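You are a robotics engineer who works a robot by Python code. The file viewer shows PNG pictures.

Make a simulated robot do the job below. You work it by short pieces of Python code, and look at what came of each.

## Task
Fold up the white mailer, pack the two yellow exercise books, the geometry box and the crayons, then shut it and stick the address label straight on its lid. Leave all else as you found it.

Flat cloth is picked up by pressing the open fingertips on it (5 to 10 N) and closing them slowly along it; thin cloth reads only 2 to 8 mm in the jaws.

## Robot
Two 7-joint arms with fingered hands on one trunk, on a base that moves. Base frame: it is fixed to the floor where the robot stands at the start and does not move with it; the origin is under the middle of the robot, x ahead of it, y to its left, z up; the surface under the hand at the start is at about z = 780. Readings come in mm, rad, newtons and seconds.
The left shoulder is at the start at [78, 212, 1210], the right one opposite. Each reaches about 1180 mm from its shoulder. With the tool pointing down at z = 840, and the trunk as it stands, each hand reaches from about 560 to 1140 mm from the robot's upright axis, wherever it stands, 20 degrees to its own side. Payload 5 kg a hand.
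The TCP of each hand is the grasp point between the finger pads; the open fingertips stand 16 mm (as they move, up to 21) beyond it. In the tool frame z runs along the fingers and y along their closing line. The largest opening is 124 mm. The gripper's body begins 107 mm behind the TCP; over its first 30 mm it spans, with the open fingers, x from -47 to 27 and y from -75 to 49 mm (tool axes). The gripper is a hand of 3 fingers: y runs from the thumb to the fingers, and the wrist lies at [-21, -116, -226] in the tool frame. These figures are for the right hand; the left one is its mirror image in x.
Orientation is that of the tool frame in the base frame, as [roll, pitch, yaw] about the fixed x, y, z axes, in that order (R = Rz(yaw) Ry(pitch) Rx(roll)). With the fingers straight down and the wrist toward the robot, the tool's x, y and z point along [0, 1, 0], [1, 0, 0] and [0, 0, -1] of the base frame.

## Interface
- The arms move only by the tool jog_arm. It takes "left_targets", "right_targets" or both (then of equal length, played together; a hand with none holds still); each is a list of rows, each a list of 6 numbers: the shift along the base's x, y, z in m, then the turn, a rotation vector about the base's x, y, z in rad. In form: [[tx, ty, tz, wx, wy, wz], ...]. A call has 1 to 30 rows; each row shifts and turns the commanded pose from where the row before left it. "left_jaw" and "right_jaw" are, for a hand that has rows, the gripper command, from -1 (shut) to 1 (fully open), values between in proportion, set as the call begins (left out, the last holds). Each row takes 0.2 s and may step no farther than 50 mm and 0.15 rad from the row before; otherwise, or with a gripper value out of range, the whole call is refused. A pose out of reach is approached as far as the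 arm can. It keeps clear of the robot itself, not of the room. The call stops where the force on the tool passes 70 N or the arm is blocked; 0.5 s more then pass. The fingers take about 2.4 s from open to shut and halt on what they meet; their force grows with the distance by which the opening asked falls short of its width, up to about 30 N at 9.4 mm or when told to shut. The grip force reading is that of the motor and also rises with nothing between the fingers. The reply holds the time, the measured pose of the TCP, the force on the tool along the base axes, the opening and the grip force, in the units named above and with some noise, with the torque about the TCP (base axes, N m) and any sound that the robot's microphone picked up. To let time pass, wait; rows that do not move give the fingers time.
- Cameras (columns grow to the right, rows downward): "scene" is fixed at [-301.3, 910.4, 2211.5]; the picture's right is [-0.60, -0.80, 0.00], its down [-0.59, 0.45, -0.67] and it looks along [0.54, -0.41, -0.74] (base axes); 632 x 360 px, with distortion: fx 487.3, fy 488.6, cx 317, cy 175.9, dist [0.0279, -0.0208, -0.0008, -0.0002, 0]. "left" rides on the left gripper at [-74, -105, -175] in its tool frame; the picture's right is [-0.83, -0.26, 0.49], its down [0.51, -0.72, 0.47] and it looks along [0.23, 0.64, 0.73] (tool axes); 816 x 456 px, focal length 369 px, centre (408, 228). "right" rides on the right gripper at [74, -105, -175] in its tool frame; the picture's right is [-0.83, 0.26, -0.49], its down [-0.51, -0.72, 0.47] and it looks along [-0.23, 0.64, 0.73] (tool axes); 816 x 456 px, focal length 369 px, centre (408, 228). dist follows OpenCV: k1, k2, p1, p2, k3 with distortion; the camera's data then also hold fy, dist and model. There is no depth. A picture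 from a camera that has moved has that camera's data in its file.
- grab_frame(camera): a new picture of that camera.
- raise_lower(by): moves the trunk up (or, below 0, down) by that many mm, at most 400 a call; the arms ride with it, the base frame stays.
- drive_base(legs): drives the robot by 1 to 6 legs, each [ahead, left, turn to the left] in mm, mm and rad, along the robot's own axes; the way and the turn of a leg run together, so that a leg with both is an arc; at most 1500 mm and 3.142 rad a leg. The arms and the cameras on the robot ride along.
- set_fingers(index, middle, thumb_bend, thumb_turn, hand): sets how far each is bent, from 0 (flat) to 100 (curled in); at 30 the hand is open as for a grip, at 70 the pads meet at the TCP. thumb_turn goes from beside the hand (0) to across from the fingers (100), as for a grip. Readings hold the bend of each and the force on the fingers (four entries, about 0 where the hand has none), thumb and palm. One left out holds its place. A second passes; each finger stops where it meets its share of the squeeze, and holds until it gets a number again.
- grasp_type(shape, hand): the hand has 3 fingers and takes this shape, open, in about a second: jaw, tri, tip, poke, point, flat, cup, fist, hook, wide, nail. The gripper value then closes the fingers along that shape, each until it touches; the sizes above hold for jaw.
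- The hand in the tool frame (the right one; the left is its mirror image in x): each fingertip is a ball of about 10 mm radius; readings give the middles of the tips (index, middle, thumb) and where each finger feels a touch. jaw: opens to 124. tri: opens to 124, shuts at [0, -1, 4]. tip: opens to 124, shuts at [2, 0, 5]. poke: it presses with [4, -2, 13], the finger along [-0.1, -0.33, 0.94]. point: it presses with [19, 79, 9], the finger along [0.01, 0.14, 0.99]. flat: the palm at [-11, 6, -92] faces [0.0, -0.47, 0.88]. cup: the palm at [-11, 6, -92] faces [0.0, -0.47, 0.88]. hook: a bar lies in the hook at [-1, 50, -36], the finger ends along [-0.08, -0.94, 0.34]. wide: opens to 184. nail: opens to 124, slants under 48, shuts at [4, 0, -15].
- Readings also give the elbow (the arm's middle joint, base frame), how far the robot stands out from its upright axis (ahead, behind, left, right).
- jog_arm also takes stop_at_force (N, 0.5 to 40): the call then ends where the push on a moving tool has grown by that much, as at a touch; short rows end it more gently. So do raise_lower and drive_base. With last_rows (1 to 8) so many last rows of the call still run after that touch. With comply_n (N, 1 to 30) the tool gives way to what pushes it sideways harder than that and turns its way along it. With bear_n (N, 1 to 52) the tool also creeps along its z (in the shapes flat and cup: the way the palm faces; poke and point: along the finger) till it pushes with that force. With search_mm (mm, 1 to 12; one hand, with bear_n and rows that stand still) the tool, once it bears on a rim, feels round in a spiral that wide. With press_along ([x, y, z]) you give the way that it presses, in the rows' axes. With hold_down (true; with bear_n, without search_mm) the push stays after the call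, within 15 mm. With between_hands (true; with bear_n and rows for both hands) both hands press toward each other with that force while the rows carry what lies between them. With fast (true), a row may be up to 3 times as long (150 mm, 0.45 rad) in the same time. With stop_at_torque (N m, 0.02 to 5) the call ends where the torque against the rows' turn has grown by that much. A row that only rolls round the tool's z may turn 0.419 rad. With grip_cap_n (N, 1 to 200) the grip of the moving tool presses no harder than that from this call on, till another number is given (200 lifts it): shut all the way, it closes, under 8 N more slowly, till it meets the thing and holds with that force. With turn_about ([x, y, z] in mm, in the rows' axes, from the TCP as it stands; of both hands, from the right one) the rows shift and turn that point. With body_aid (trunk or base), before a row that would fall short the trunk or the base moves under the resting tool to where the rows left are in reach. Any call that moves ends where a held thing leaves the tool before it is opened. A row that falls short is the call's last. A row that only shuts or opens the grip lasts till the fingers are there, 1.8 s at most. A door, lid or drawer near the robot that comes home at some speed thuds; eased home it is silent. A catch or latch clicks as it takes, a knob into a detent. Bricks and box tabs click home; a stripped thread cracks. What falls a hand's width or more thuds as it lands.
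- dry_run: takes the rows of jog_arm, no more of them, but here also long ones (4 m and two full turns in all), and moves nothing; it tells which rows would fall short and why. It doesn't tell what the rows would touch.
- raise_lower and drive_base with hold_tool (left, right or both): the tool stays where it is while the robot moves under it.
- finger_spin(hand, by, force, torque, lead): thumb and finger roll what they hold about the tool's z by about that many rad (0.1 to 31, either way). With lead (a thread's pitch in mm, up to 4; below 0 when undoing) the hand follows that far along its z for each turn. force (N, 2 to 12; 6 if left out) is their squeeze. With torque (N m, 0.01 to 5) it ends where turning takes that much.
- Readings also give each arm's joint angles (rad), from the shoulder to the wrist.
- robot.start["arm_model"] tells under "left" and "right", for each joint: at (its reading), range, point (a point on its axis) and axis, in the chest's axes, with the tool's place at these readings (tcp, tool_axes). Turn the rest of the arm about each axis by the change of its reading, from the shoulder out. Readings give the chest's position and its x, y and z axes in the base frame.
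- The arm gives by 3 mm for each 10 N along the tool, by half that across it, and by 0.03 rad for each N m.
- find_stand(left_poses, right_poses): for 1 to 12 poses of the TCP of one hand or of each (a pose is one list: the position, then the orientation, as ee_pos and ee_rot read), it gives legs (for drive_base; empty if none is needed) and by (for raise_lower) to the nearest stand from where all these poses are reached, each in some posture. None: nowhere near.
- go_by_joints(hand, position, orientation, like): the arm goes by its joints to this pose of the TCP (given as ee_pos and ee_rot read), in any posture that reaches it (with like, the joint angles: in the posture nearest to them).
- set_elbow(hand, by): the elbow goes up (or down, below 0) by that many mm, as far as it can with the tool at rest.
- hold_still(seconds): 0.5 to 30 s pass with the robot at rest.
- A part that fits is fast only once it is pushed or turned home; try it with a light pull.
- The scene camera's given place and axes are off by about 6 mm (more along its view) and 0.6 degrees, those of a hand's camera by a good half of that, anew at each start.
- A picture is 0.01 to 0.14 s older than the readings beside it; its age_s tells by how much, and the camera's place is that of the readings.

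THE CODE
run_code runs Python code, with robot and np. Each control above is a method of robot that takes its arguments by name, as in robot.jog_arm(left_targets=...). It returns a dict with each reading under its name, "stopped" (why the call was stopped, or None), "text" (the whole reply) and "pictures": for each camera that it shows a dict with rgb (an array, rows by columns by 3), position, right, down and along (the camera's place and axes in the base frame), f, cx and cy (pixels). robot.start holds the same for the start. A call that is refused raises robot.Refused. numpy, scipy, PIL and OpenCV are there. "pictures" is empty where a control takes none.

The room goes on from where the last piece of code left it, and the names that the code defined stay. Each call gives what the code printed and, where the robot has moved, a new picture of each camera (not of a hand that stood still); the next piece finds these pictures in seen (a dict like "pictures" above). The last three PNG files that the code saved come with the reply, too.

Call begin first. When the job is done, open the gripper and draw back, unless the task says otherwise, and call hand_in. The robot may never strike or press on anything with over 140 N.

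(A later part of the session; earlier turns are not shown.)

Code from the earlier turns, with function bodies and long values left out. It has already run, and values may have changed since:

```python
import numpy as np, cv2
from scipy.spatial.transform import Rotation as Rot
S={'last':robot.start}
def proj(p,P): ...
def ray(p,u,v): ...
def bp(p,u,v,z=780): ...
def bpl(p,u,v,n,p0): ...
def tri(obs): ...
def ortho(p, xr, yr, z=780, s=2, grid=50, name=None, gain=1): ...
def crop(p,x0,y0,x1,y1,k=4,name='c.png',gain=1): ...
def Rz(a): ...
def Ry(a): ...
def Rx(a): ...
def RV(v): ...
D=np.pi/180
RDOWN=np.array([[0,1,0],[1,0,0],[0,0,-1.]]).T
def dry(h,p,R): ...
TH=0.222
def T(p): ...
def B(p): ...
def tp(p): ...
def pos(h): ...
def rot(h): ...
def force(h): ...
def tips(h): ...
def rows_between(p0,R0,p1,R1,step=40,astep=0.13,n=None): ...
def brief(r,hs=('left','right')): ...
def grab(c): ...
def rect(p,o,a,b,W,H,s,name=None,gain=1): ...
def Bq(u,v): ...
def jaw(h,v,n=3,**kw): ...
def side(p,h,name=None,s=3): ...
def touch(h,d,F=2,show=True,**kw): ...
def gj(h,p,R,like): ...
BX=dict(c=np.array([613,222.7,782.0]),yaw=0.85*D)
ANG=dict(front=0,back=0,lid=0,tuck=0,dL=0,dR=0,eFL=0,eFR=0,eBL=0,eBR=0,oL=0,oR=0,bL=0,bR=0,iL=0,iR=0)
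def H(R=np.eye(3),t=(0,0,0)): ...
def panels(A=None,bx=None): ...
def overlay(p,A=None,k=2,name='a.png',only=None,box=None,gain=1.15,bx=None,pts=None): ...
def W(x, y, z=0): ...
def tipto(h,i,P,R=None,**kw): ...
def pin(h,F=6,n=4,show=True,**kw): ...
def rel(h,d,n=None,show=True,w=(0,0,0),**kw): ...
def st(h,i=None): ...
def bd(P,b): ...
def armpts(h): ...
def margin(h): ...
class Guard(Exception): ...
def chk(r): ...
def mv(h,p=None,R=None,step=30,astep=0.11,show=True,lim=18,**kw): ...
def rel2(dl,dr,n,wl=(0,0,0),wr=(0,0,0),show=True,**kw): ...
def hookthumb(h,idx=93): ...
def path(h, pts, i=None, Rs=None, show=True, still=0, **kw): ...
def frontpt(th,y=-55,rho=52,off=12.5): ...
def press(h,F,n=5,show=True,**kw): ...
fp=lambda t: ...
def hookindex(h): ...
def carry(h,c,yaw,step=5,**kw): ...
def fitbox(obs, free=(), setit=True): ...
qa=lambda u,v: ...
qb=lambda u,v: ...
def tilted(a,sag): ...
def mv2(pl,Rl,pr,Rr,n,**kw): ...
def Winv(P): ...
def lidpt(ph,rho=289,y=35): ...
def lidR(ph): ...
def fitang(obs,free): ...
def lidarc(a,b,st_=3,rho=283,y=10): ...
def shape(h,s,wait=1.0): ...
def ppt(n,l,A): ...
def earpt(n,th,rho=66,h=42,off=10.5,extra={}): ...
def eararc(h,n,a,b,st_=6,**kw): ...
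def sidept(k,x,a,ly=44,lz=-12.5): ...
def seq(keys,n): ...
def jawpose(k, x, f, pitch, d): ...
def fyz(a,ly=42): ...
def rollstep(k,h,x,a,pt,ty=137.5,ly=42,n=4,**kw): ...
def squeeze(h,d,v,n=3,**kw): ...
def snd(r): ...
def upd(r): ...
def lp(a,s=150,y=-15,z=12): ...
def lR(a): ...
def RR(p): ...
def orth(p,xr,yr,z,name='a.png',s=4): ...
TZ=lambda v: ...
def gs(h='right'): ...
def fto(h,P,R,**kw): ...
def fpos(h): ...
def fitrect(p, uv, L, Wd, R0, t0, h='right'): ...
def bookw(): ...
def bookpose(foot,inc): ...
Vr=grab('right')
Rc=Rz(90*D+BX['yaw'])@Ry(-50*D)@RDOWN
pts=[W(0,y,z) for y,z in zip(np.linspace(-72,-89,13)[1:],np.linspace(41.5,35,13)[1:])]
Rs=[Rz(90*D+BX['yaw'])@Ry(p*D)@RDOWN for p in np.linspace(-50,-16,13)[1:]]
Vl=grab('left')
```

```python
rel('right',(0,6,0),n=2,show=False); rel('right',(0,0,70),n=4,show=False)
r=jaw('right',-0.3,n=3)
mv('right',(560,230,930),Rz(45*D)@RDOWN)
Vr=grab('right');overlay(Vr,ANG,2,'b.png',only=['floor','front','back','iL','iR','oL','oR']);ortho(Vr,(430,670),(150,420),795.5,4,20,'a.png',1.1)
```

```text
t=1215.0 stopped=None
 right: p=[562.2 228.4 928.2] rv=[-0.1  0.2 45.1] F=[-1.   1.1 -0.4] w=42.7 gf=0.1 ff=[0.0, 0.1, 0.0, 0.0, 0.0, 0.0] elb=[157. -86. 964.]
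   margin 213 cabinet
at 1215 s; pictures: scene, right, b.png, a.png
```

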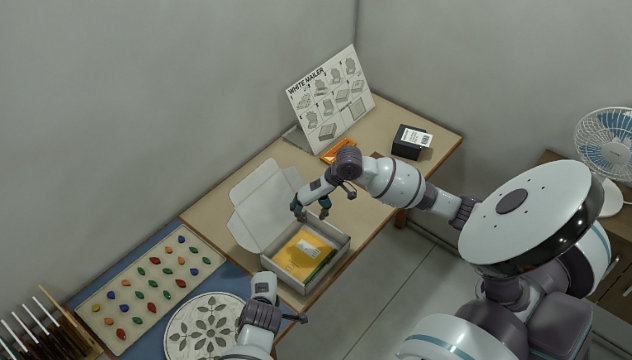

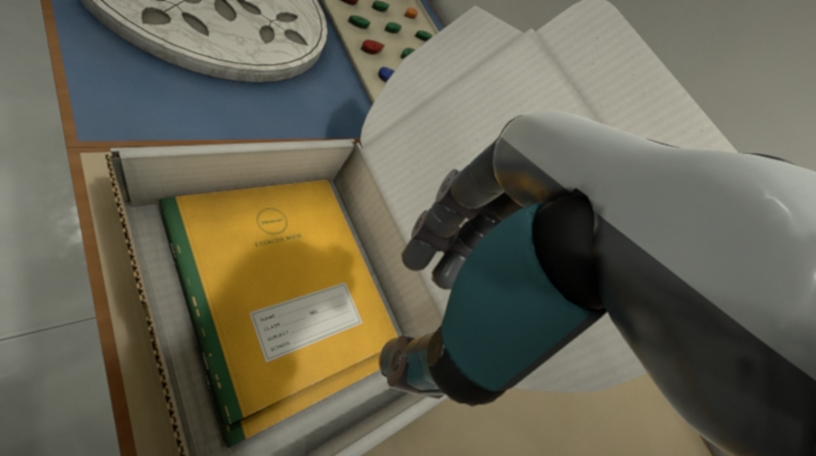

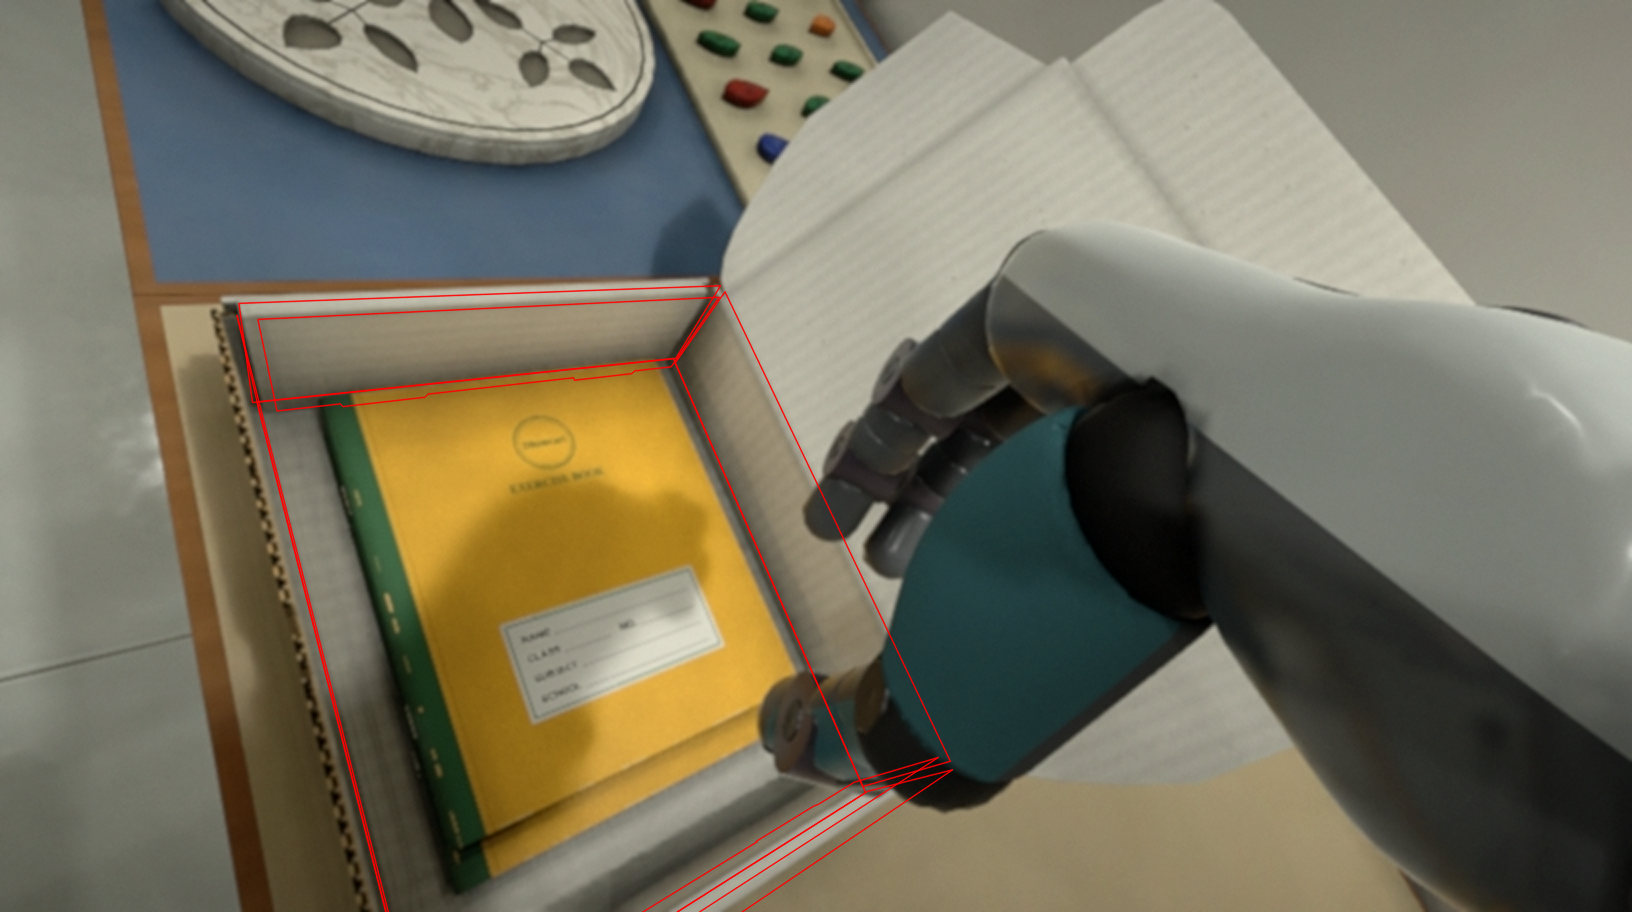

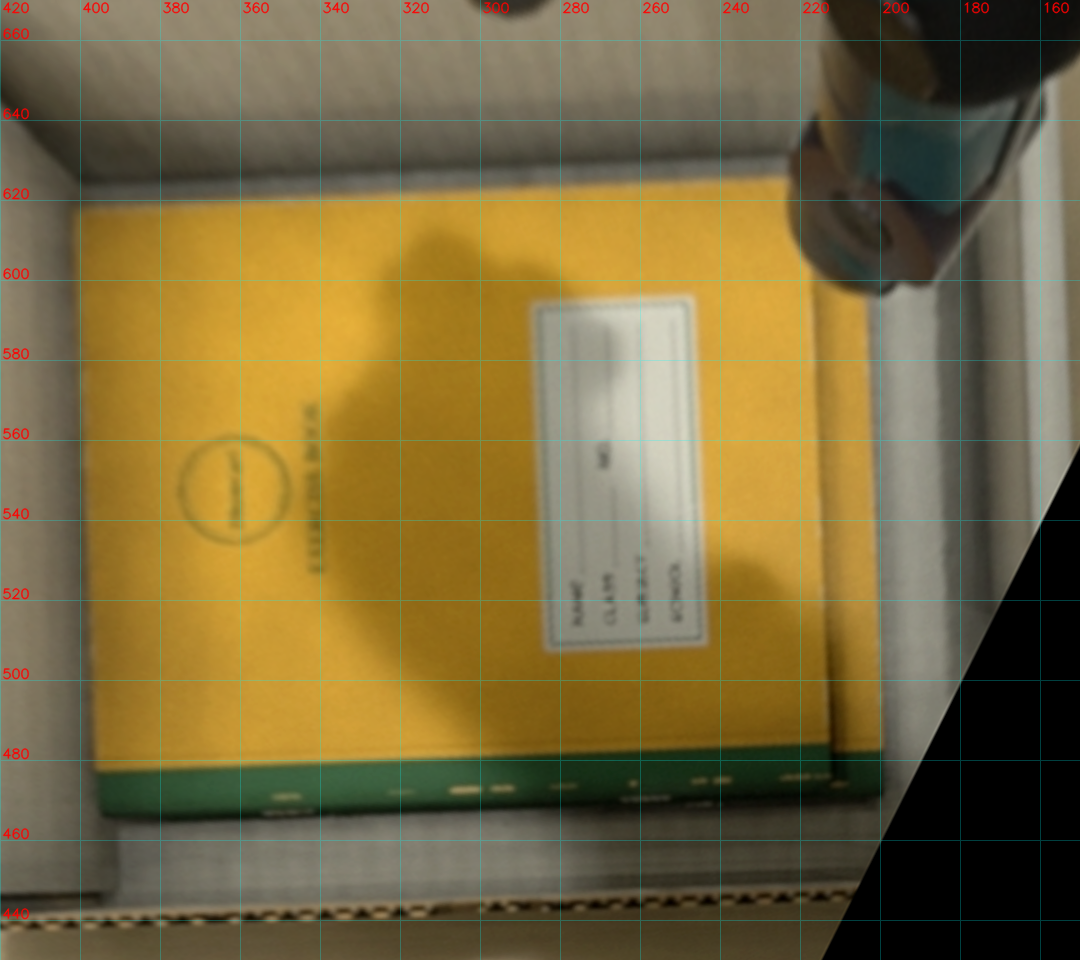

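```python
BX['c']=np.array([541.5,284.,782.]);BX['yaw']=2*D
r=jaw('right',-0.5,n=3)
Rd=Rz(45*D)@RDOWN
mv('right',(543,318,830),Rd,show=False)
r=mv('right',(543,318,805),Rd,step=4,stop_at_force=2,show=False); gs()
r=press('right',6,n=3)
r=rel('right',(0,-20,0),n=10,bear_n=6,press_along=[0,0,-1],show=False); gs()
rel('right',(0,0,10),n=4,show=False); mv('right',(560,230,930),Rz(45*D)@RDOWN,show=False)
Vr=grab('right');ortho(Vr,(430,670),(150,420),795.5,4,20,'a.png',1.1)
```

```text
w=31.4 gf=0.1 F=[0.4 0.4 0.4] ff=[0.0, 0.0, 0.0, 0.0, 0.4, 0.1] tips=[[7.4, 25.2, 5.2], [-15.2, 24.6, 4.8], [-1.0, -25.7, 2.8]] touch=[None, None, [4.8, -31.2, 15.8]] z=[805.7 806.1 808.1] stopped in row 7 (right hand): the force on the tool changed by as much as was asked; the commanded pose now lies on the row's line, as far along as the tool got
t=1220.9 stopped=None
 right: p=[543.3 316.7 810.6] rv=[ 0.1 -0.  45.2] F=[-0.7  0.5  6.9] w=31.5 gf=0.1 ff=[1.9, 0.1, 0.0, 0.0, 5.2, 0.1] elb=[114.  10. 893.]
  ! right_touch: [[12.6, 25.3, 16.2], -, [5.9, -31.1, 15.7]]
w=30.1 gf=0.1 F=[-0.5  2.   6.2] ff=[0.1, 0.1, 0.0, 0.0, 6.6, 0.2] tips=[[7.4, 25.2, 5.2], [-15.2, 24.6, 4.8], [0.9, -25.2, 3.7]] touch=[None, None, [5.4, -29.4, 16.6]] z=[805.2 805.5 806.7]
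at 1226 s; pictures: scene, right, a.png
```

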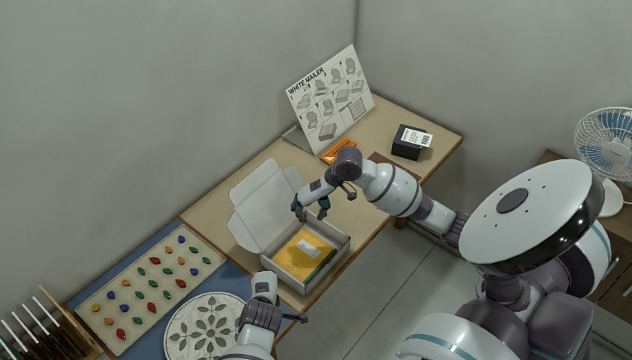

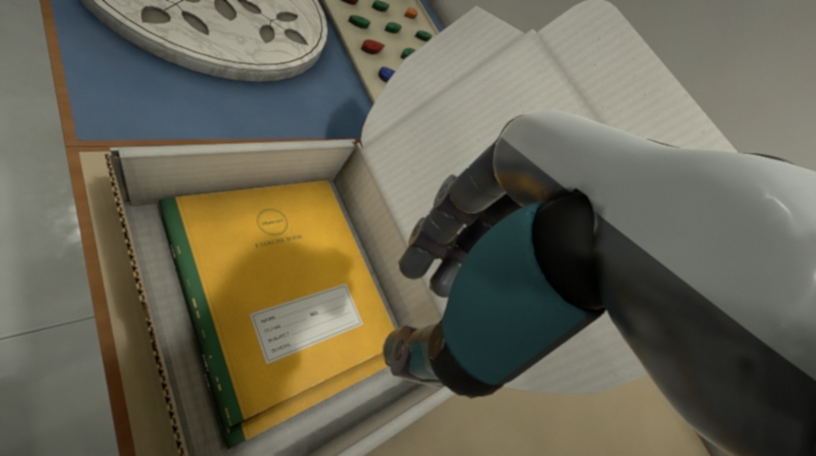

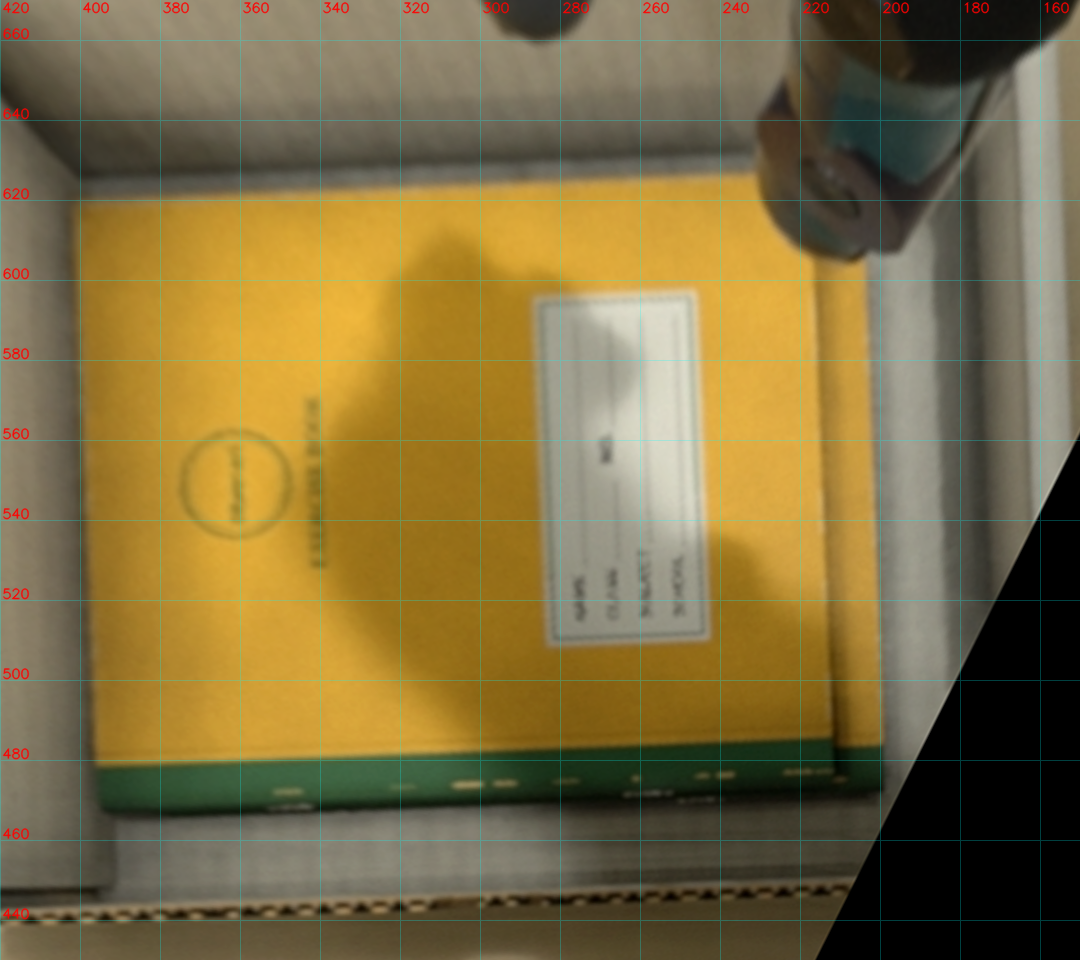

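```python
mv('right',(545,190,900),Rz(80*D)@Ry(10*D)@RDOWN)
shape('right','flat')
print(tips('right').round(1))
Vl=grab('left');overlay(Vl,ANG,2,'a.png',only=['floor'],pts=list(tips('right')))
```

```text
t=1228.2 stopped=None
 right: p=[545.9 189.1 901.3] rv=[-7.2  8.1 79.5] F=[-0.1  0.1  0. ] w=30.8 gf=0.0 ff=[0.0, 0.0, 0.0, 0.0, 0.0, 0.0] elb=[185. -75. 975.]
   margin 204 table
flat [[15.9, 119.2, -29.6], [-14.5, 131.2, -24.4], [51.5, 68.7, -58.0]] [0.0, 0.0, 70.0, 0.0] 0.2
[[551.9 312.9 909.8]
 [583.8 318.2 902.7]
 [508.8 275.3 946.5]]
at 1230 s; pictures: scene, right, a.png
```

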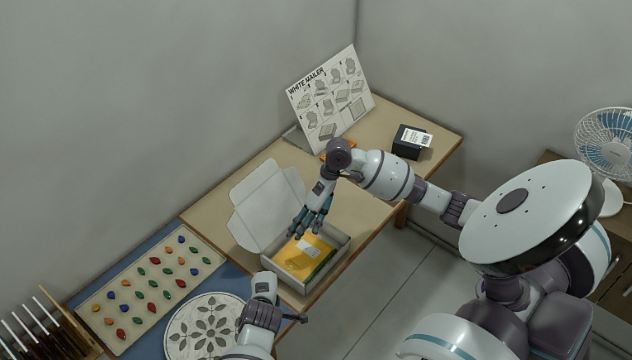

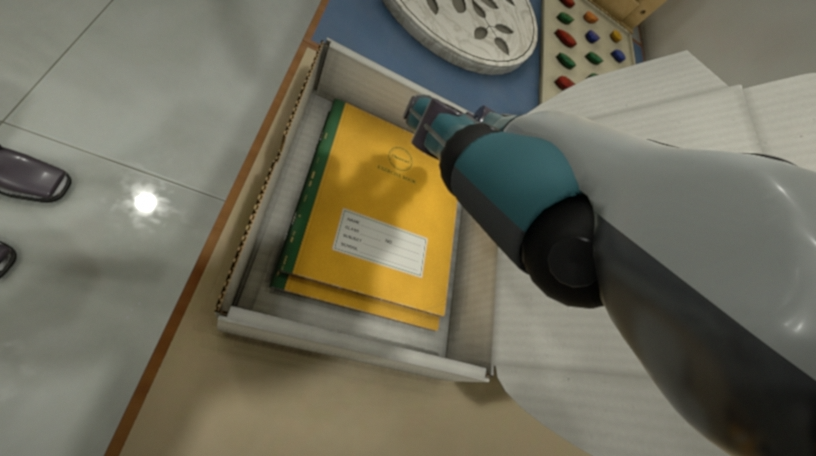

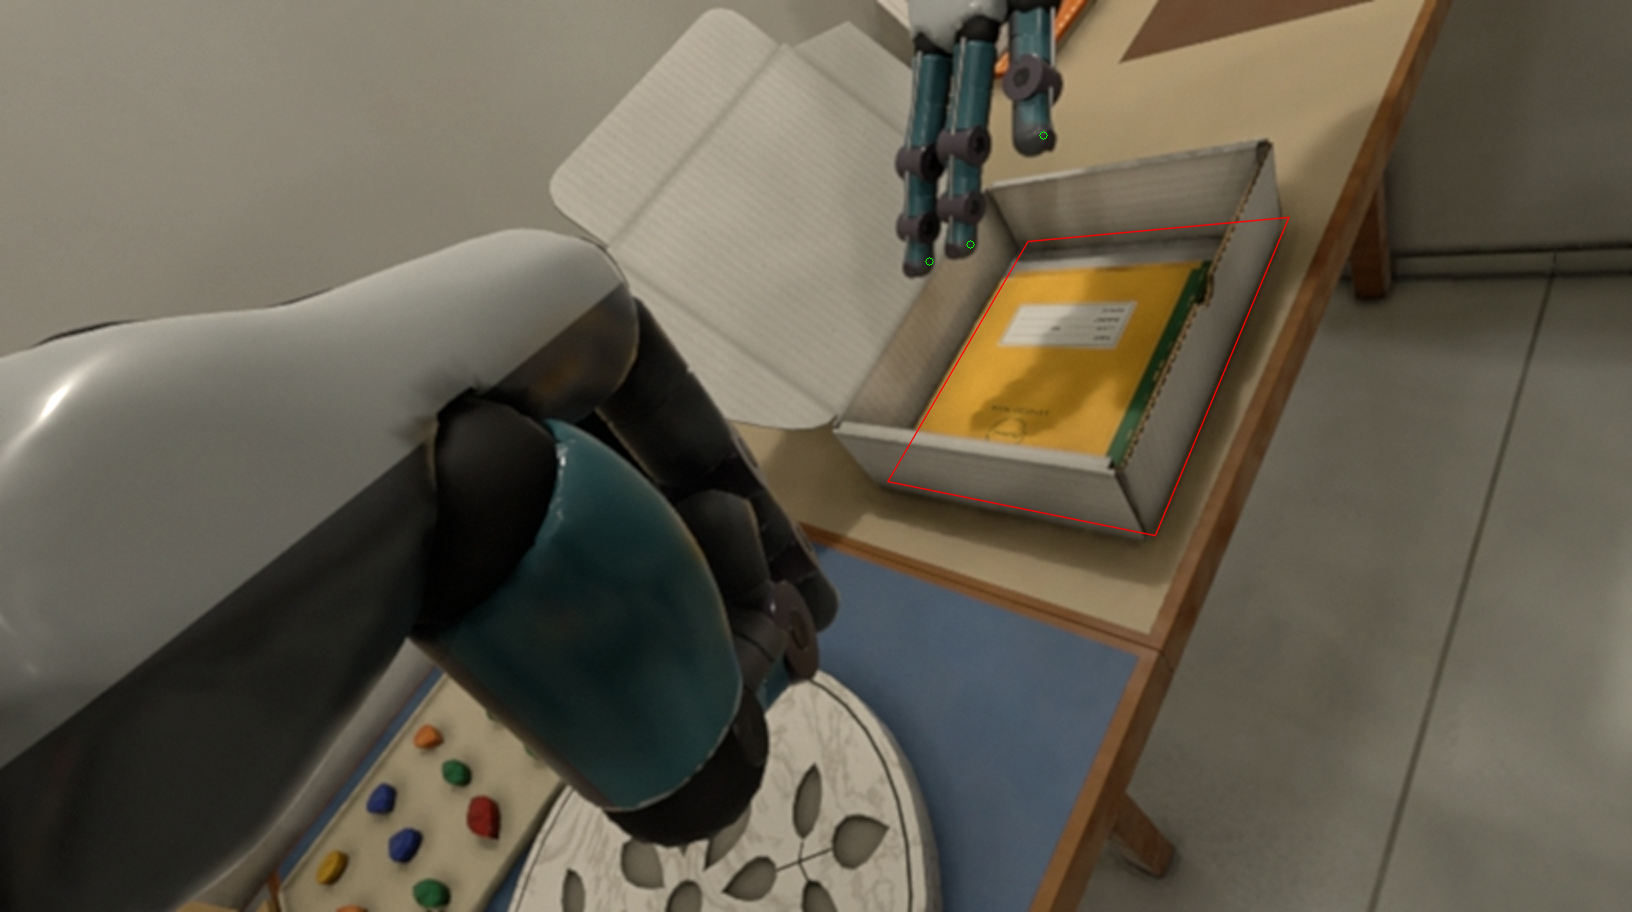

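```python
tipto('right',1,(546,340,830),rot('right'),show=False)
r=tipto('right',1,(546,340,798),rot('right'),step=4,stop_at_force=2,show=False); gs()
r=press('right',5,n=3)
r=rel('right',(0,-20,0),n=10,bear_n=5,press_along=[0,0,-1],show=False); gs()
rel('right',(0,0,10),n=4,show=False); rel('right',(0,-20,70),n=4,show=False)
Vr=grab('right');ortho(Vr,(430,670),(150,420),795.5,4,20,'a.png',1.1)
```

```text
w=0.2 gf=0.0 F=[-0.7 -0.3  1. ] ff=[0.1, 0.9, 0.0, 0.0, 0.0, 0.0] tips=[[15.9, 119.2, -29.6], [-14.3, 131.7, -24.1], [51.5, 68.7, -58.0]] touch=[None, [-14.8, 133.9, -16.7], None] z=[809.4 801.9 845.9] stopped in row 8 (right hand): the force on the tool changed by as much as was asked; the commanded pose now lies on the row's line, as far along as the tool got
t=1234.5 stopped=None
 right: p=[509.1 212.8 799.1] rv=[-6.9  7.7 79.4] F=[ 0.5 -0.   3.2] w=0.2 gf=0.0 ff=[0.0, 3.0, 0.1, 0.1, 0.0, 0.0] elb=[133. -69. 938.]
  ! right_touch: [-, [-15.2, 132.8, -16.8], -]
w=0.2 gf=0.2 F=[-0.3  2.4  4.6] ff=[0.0, 4.7, 0.0, 0.0, 0.0, 0.1] tips=[[15.9, 119.2, -29.6], [-15.4, 131.2, -24.4], [51.5, 68.7, -58.0]] touch=[None, [-15.4, 132.0, -15.7], None] z=[809.4 802.6 845. ]
at 1240 s; pictures: scene, right, a.png
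```

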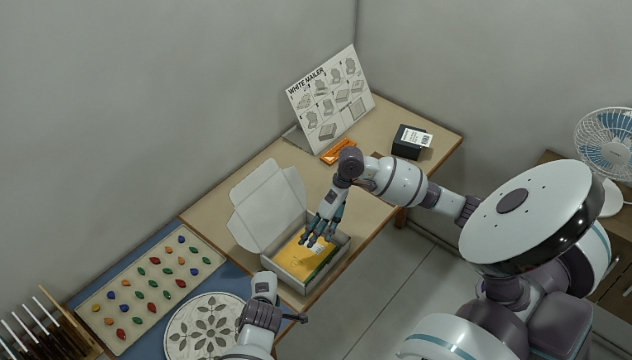

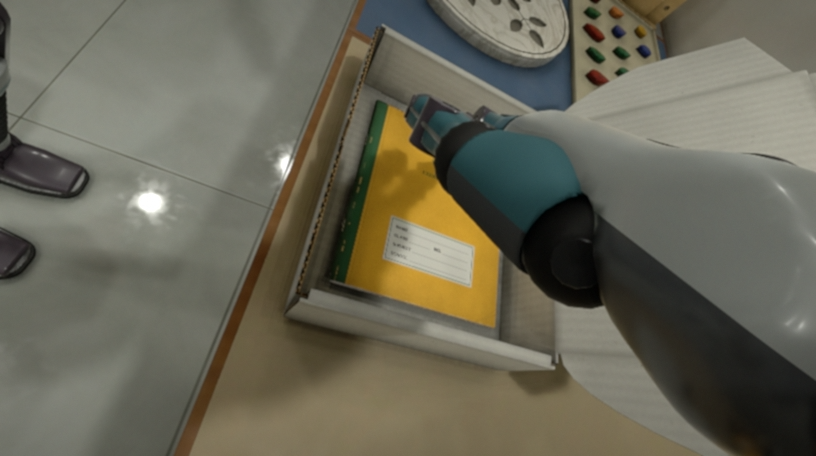

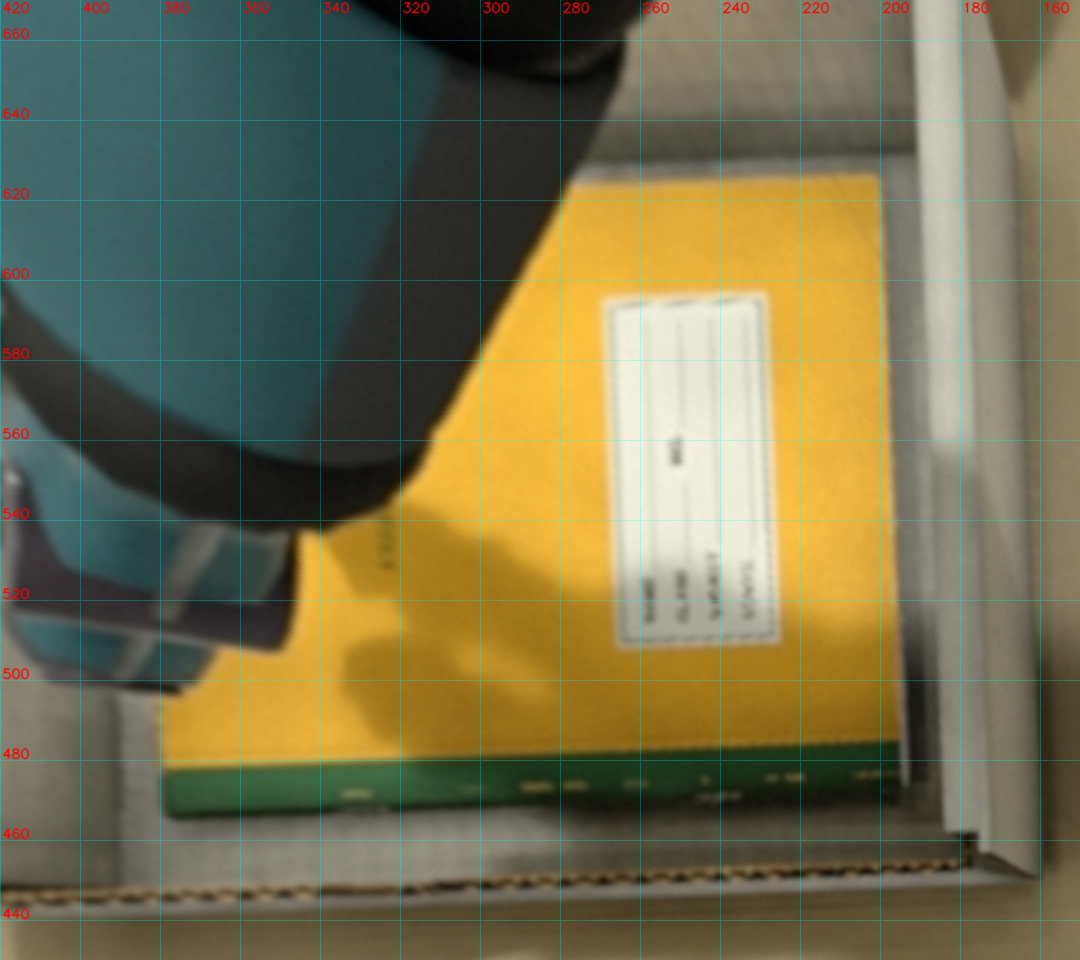

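```python
mv('right',(560,60,930),Rz(30*D)@RDOWN)
shape('right','jaw'); r=jaw('right',0.25,n=2)
RT=Rz(-2.5*D)@Ry(-2*D)@RDOWN
mv('right',(735,-255,870),Rz(5*D)@Ry(-2*D)@RDOWN)
Vr=grab('right');ortho(Vr,(690,890),(-300,-60),797,4,20,'a.png',1.1)
```

```text
t=1242.6 stopped=None
 right: p=[560.3  56.6 931.1] rv=[ 0.1  0.2 29.6] F=[-0.8 -0.9  0.1] w=0.2 gf=0.0 ff=[0.0, 0.0, 0.0, 0.0, 0.0, 0.0] elb=[  94. -105.  940.]
   margin 187 cabinet
jaw [[7.7, 71.4, 4.7], [-14.6, 71.6, 5.3], [-0.2, -72.4, 1.7]] [30.0, 30.0, 34.0, 97.0] 118.5
t=1249.3 stopped=stopped in row 8 (right hand): the force on the tool passed its limit at 78 N (the readings are from after the stop); the commanded pose is now the measured one
 right: p=[ 250.   499.2 -786.3] rv=[-152.1  -64.9    6.2] F=[-1.6 -2.2 -8.9] w=81.1 gf=0.0 ff=[0.0, 8.1, 0.1, 0.0, 0.0, 0.0] elb=[ -47.   82. -890.]
  ! right_touch: [-, [-22.0, 54.0, 18.3], -]
   margin 933 table
at 1249 s; hardest force stop 78 N; pictures: scene, right, a.png
```

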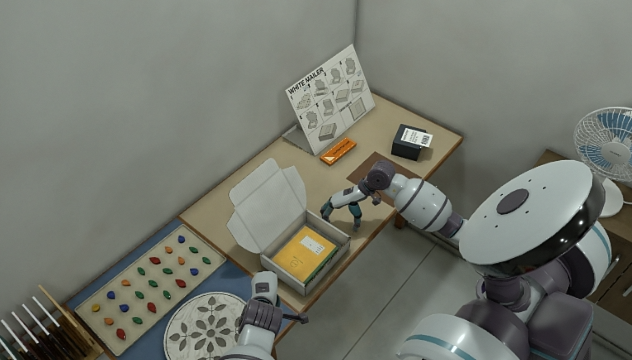

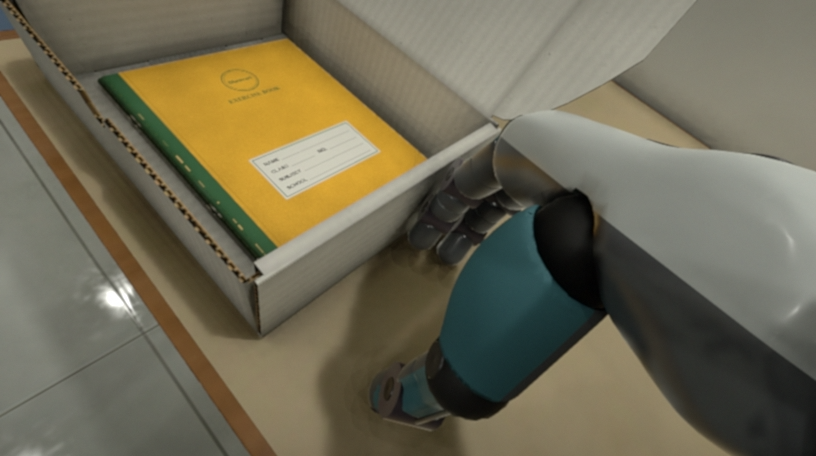

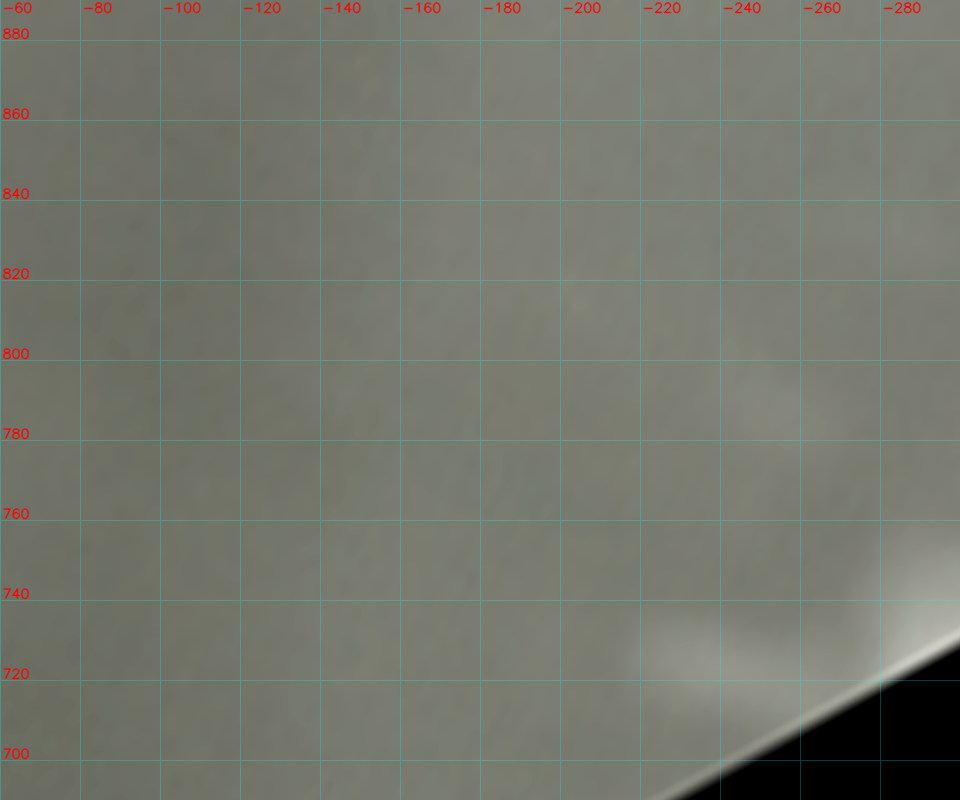

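```python
import types
deps=set()
for n,f in list(globals().items()):
    if isinstance(f,types.FunctionType) and f.__globals__ is globals():
        def walk(c):
            deps.update(x for x in c.co_names if x in globals() and not isinstance(globals()[x],(types.FunctionType,types.ModuleType,type)))
            for k in c.co_consts:
                if isinstance(k,types.CodeType): walk(k)
        walk(f.__code__)
print(sorted(deps)); print(TH)
```

```text
['ANG', 'BX', 'D', 'KEYS0', 'KN', 'OBS', 'Pr', 'RDOWN', 'RT', 'Rb', 'S', 'Va', 'Vb', 'loc', 'piv', 'robot', 'tb']
0.222
at 1249 s; pictures: none, as the robot has not moved
```

```python
RT=Rz(TH)
def T(p,_M=Rz(0.222)): return _M.T@np.asarray(p,float)
def B(p,_M=Rz(0.222)): return _M@np.asarray(p,float)
def rot(h,_M=Rz(0.222)): return _M.T@Rot.from_euler('xyz',S['last'][h+'_ee_rot']).as_matrix()
brief(S['last'])
assert abs(pos('left')[0]-430)<6 and abs(pos('left')[1]-560)<6
r=rel('right',(0,-5,70),n=7); brief(r)
Vl=grab('left');overlay(Vl,ANG,2,'a.png',only=['floor','oL','oR','lid'])
```

```text
t=1249.3 stopped=stopped in row 8 (right hand): the force on the tool passed its limit at 78 N (the readings are from after the stop); the commanded pose is now the measured one
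 left: p=[428.7 558.9 990.6] rv=[ -3.5  -9.8 -39.8] F=[-0.4  0.1  0.3] w=0.3 gf=0.1 ff=[0.0, 0.0, 0.0, 0.0, 0.0, 0.0] elb=[  60. 1024. 1242.]
 right: p=[520.5 117.5 803.2] rv=[13.3  3.7 28.6] F=[-2.9 -0.9  8.8] w=81.1 gf=0.0 ff=[0.0, 8.1, 0.1, 0.0, 0.0, 0.0] elb=[ 36. -59. 893.]
  ! right_touch: [-, [-22.0, 54.0, 18.3], -]
right tip=[476.8  90.2 868.1] F=[ 0.6 -0.4  1.4] ff=[0.0, 0.0, 0.0, 0.0, 0.1, 0.0] touch=None 
t=1251.2 stopped=None
 left: p=[430.4 559.4 989.5] rv=[ -3.5  -9.7 -39.8] F=[ 0.2 -0.4 -0.2] w=0.3 gf=0.0 ff=[0.1, 0.1, 0.0, 0.0, 0.0, 0.0] elb=[  62. 1025. 1246.]
 right: p=[520.1 113.2 870.9] rv=[13.2  4.8 28.6] F=[ 0.6 -0.4  1.4] w=78.0 gf=0.1 ff=[0.0, 0.0, 0.0, 0.0, 0.1, 0.0] elb=[ 58. -53. 900.]
at 1251 s; pictures: scene, right, a.png
```

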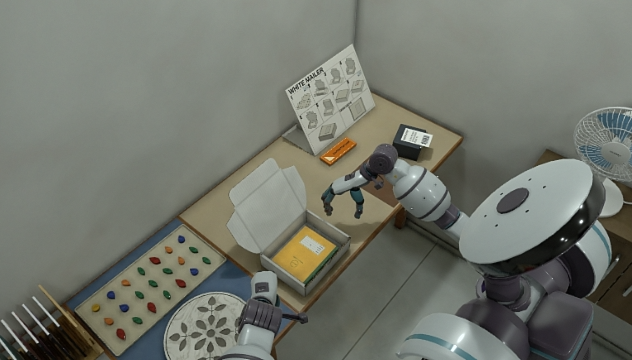

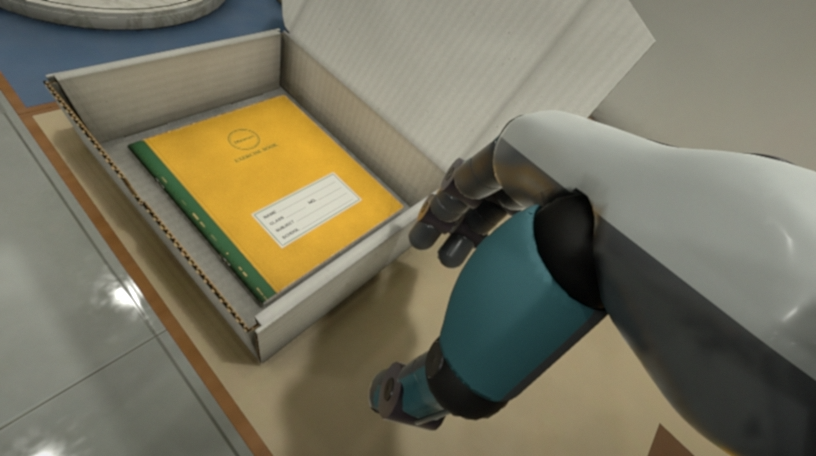

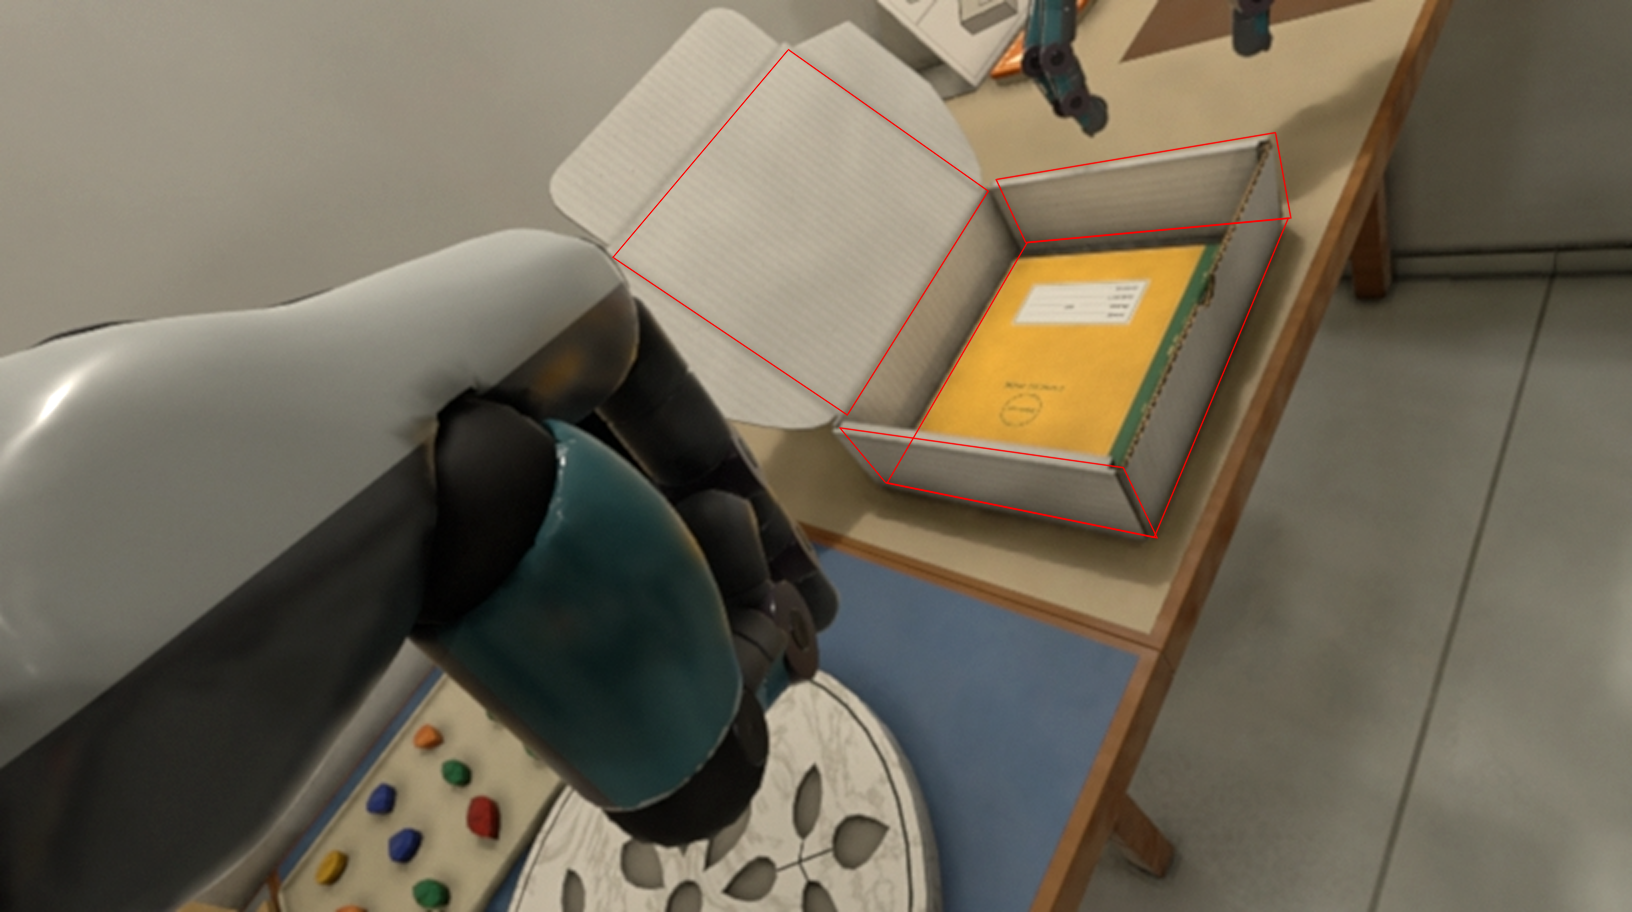

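```python
assert np.allclose(RT,Rz(0.222))
mv('right',(560,30,900),Rz(20*D)@RDOWN)
mv('right',(735,-235,880),Rz(5*D)@Ry(-2*D)@RDOWN)
Vr=grab('right');ortho(Vr,(690,890),(-300,-60),797,4,20,'a.png',1.1)
```

```text
t=1252.5 stopped=None
 right: p=[559.7  29.8 898.5] rv=[ 0.3  0.  20.1] F=[-0.2 -0.3 -0.7] w=78.0 gf=0.1 ff=[0.1, 0.0, 0.1, 0.0, 0.0, 0.0] elb=[ 74. -62. 910.]
   margin 201 table
t=1256.9 stopped=None
 right: p=[ 736.4 -235.3  880.2] rv=[-0.4 -2.1  5.2] F=[-0.9  0.2  0.3] w=78.2 gf=0.0 ff=[0.0, 0.1, 0.0, 0.0, 0.0, 0.1] elb=[ 208. -106. 1028.]
   margin 145 disp
at 1257 s; pictures: scene, right, a.png
```

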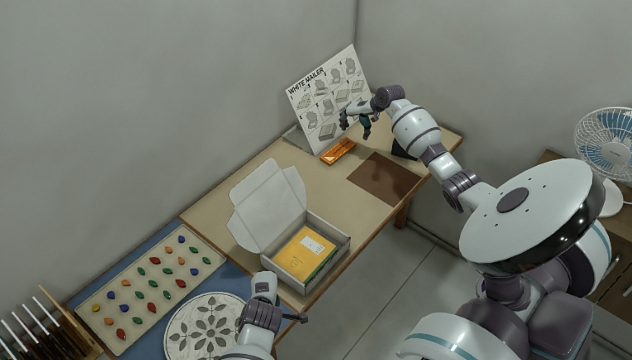

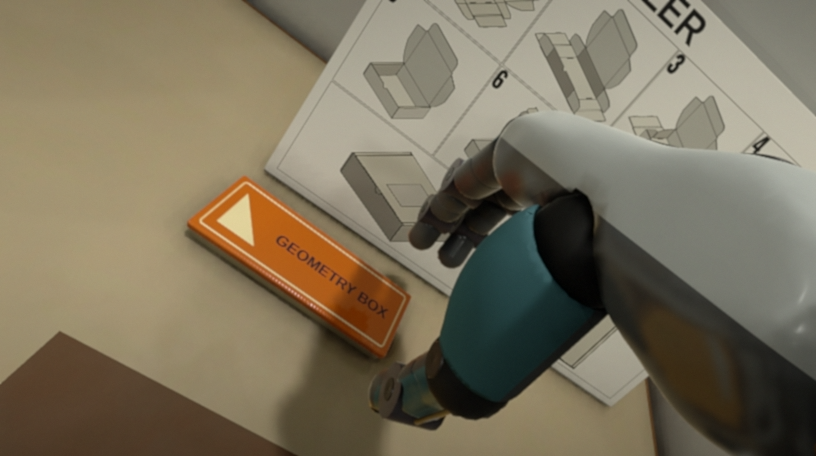

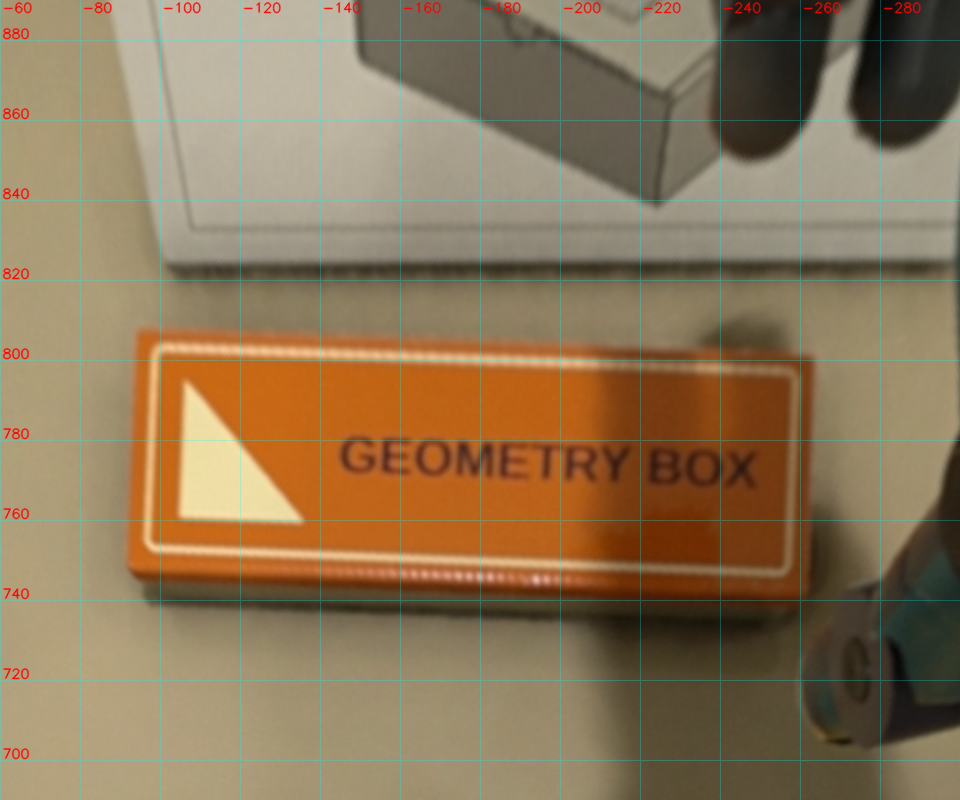

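```python
Rtin=Rz(-2*D)@Ry(-2*D)@RDOWN
r=jaw('right',0.16,n=2)
mv('right',(772,-176,830),Rtin,show=False)
r=mv('right',(772,-176,797),Rtin,step=6,stop_at_force=3,show=False); gs(); print(pos('right').round(1))
r=jaw('right',-0.4,n=3,grip_cap_n=15); r=upd(robot.hold_still(seconds=1.0)); gs()
r=rel('right',(0,0,16),n=4,show=False); r=upd(robot.hold_still(seconds=1.0)); gs(); print(T(r['right_mean force']))
```

```text
w=71.2 gf=0.1 F=[0.1 0.4 1.2] ff=[0.1, 0.3, 0.0, 0.0, 0.5, 0.1] tips=[[8.1, 46.6, 5.0], [-14.9, 45.1, 5.2], [-0.5, -47.6, 3.8]] touch=[None, None, [4.8, -52.7, 16.6]] z=[794.  793.6 791.8] stopped in row 6 (right hand): the force on the tool changed by as much as was asked; the commanded pose now lies on the row's line, as far along as the tool got
[ 771.4 -177.3  797.3]
w=52.7 gf=15.5 F=[-0.5 -0.5 -0.8] ff=[9.2, 5.3, 0.0, 0.0, 14.6, 0.1] tips=[[7.8, 36.5, 5.2], [-15.9, 35.9, 5.4], [0.5, -39.1, 4.1]] touch=[[7.7, 29.1, 4.8], [-15.6, 27.9, 5.1], [-0.8, -30.8, 3.8]] z=[793.2 792.9 791.6] 
w=52.6 gf=15.1 F=[-0.2  0.  -0.6] ff=[9.1, 5.9, 0.1, 0.1, 15.0, 0.0] tips=[[7.8, 36.5, 5.2], [-15.9, 35.9, 5.4], [-0.6, -39.2, 3.3]] touch=[[7.8, 28.8, 4.9], [-15.9, 29.0, 4.6], [-0.1, -32.3, 3.4]] z=[810.  809.7 809. ] 
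[-0.05256236  0.17588973 -0.73      ]
at 1266 s; pictures: scene, right
```

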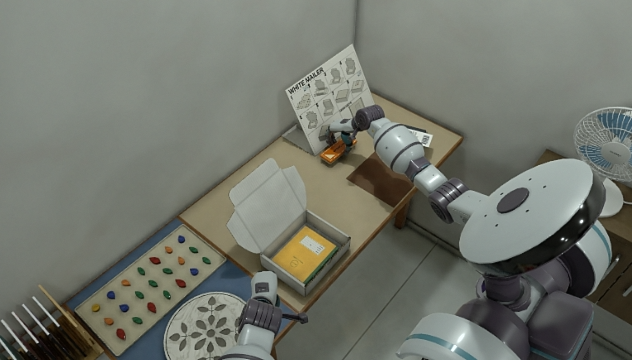

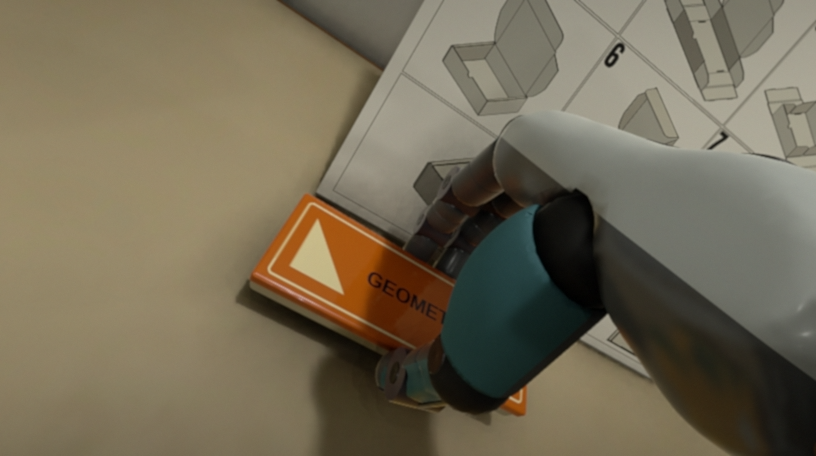

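```python
import inspect
st('right'); st('left'); print(gs('right'))
print(BX, ANG)
ps=grab('scene'); pl=grab('left'); pr=grab('right')
from PIL import Image
Image.fromarray(ps['rgb']).resize((1264,720)).save('s.png')
Image.fromarray(pl['rgb']).save('l.png')
Image.fromarray(pr['rgb']).save('r.png')
```

```text
right tip=[ 732.7 -175.2  809. ] F=[-0.2  0.  -0.6] ff=[9.1, 5.9, 0.1, 0.1, 15.0, 0.0] touch=[[7.8, 28.8, 4.9], [-15.9, 29.0, 4.6], [-0.1, -32.3, 3.4]] 
left tip=[428.3 554.9 986.2] F=[ 0.2 -0.2  0.2] ff=[0.0, 0.0, 0.1, 0.0, 0.0, 0.0] touch=None 
w=52.6 gf=15.1 F=[-0.2  0.  -0.6] ff=[9.1, 5.9, 0.1, 0.1, 15.0, 0.0] tips=[[7.8, 36.5, 5.2], [-15.9, 35.9, 5.4], [-0.6, -39.2, 3.3]] touch=[[7.8, 28.8, 4.9], [-15.9, 29.0, 4.6], [-0.1, -32.3, 3.4]] z=[810.  809.7 809. ] 
None
{'c': array([541.5, 284. , 782. ]), 'yaw': 0.03490658503988659} {'front': 87.5, 'back': 87, 'lid': -33, 'tuck': 0, 'dL': 0, 'dR': 0, 'eFL': 90, 'eFR': 90, 'eBL': 90, 'eBR': 90, 'oL': 90, 'oR': 90, 'bL': 90, 'bR': 90, 'iL': 90, 'iR': 90}
at 1266 s; pictures: s.png, l.png, r.png
```

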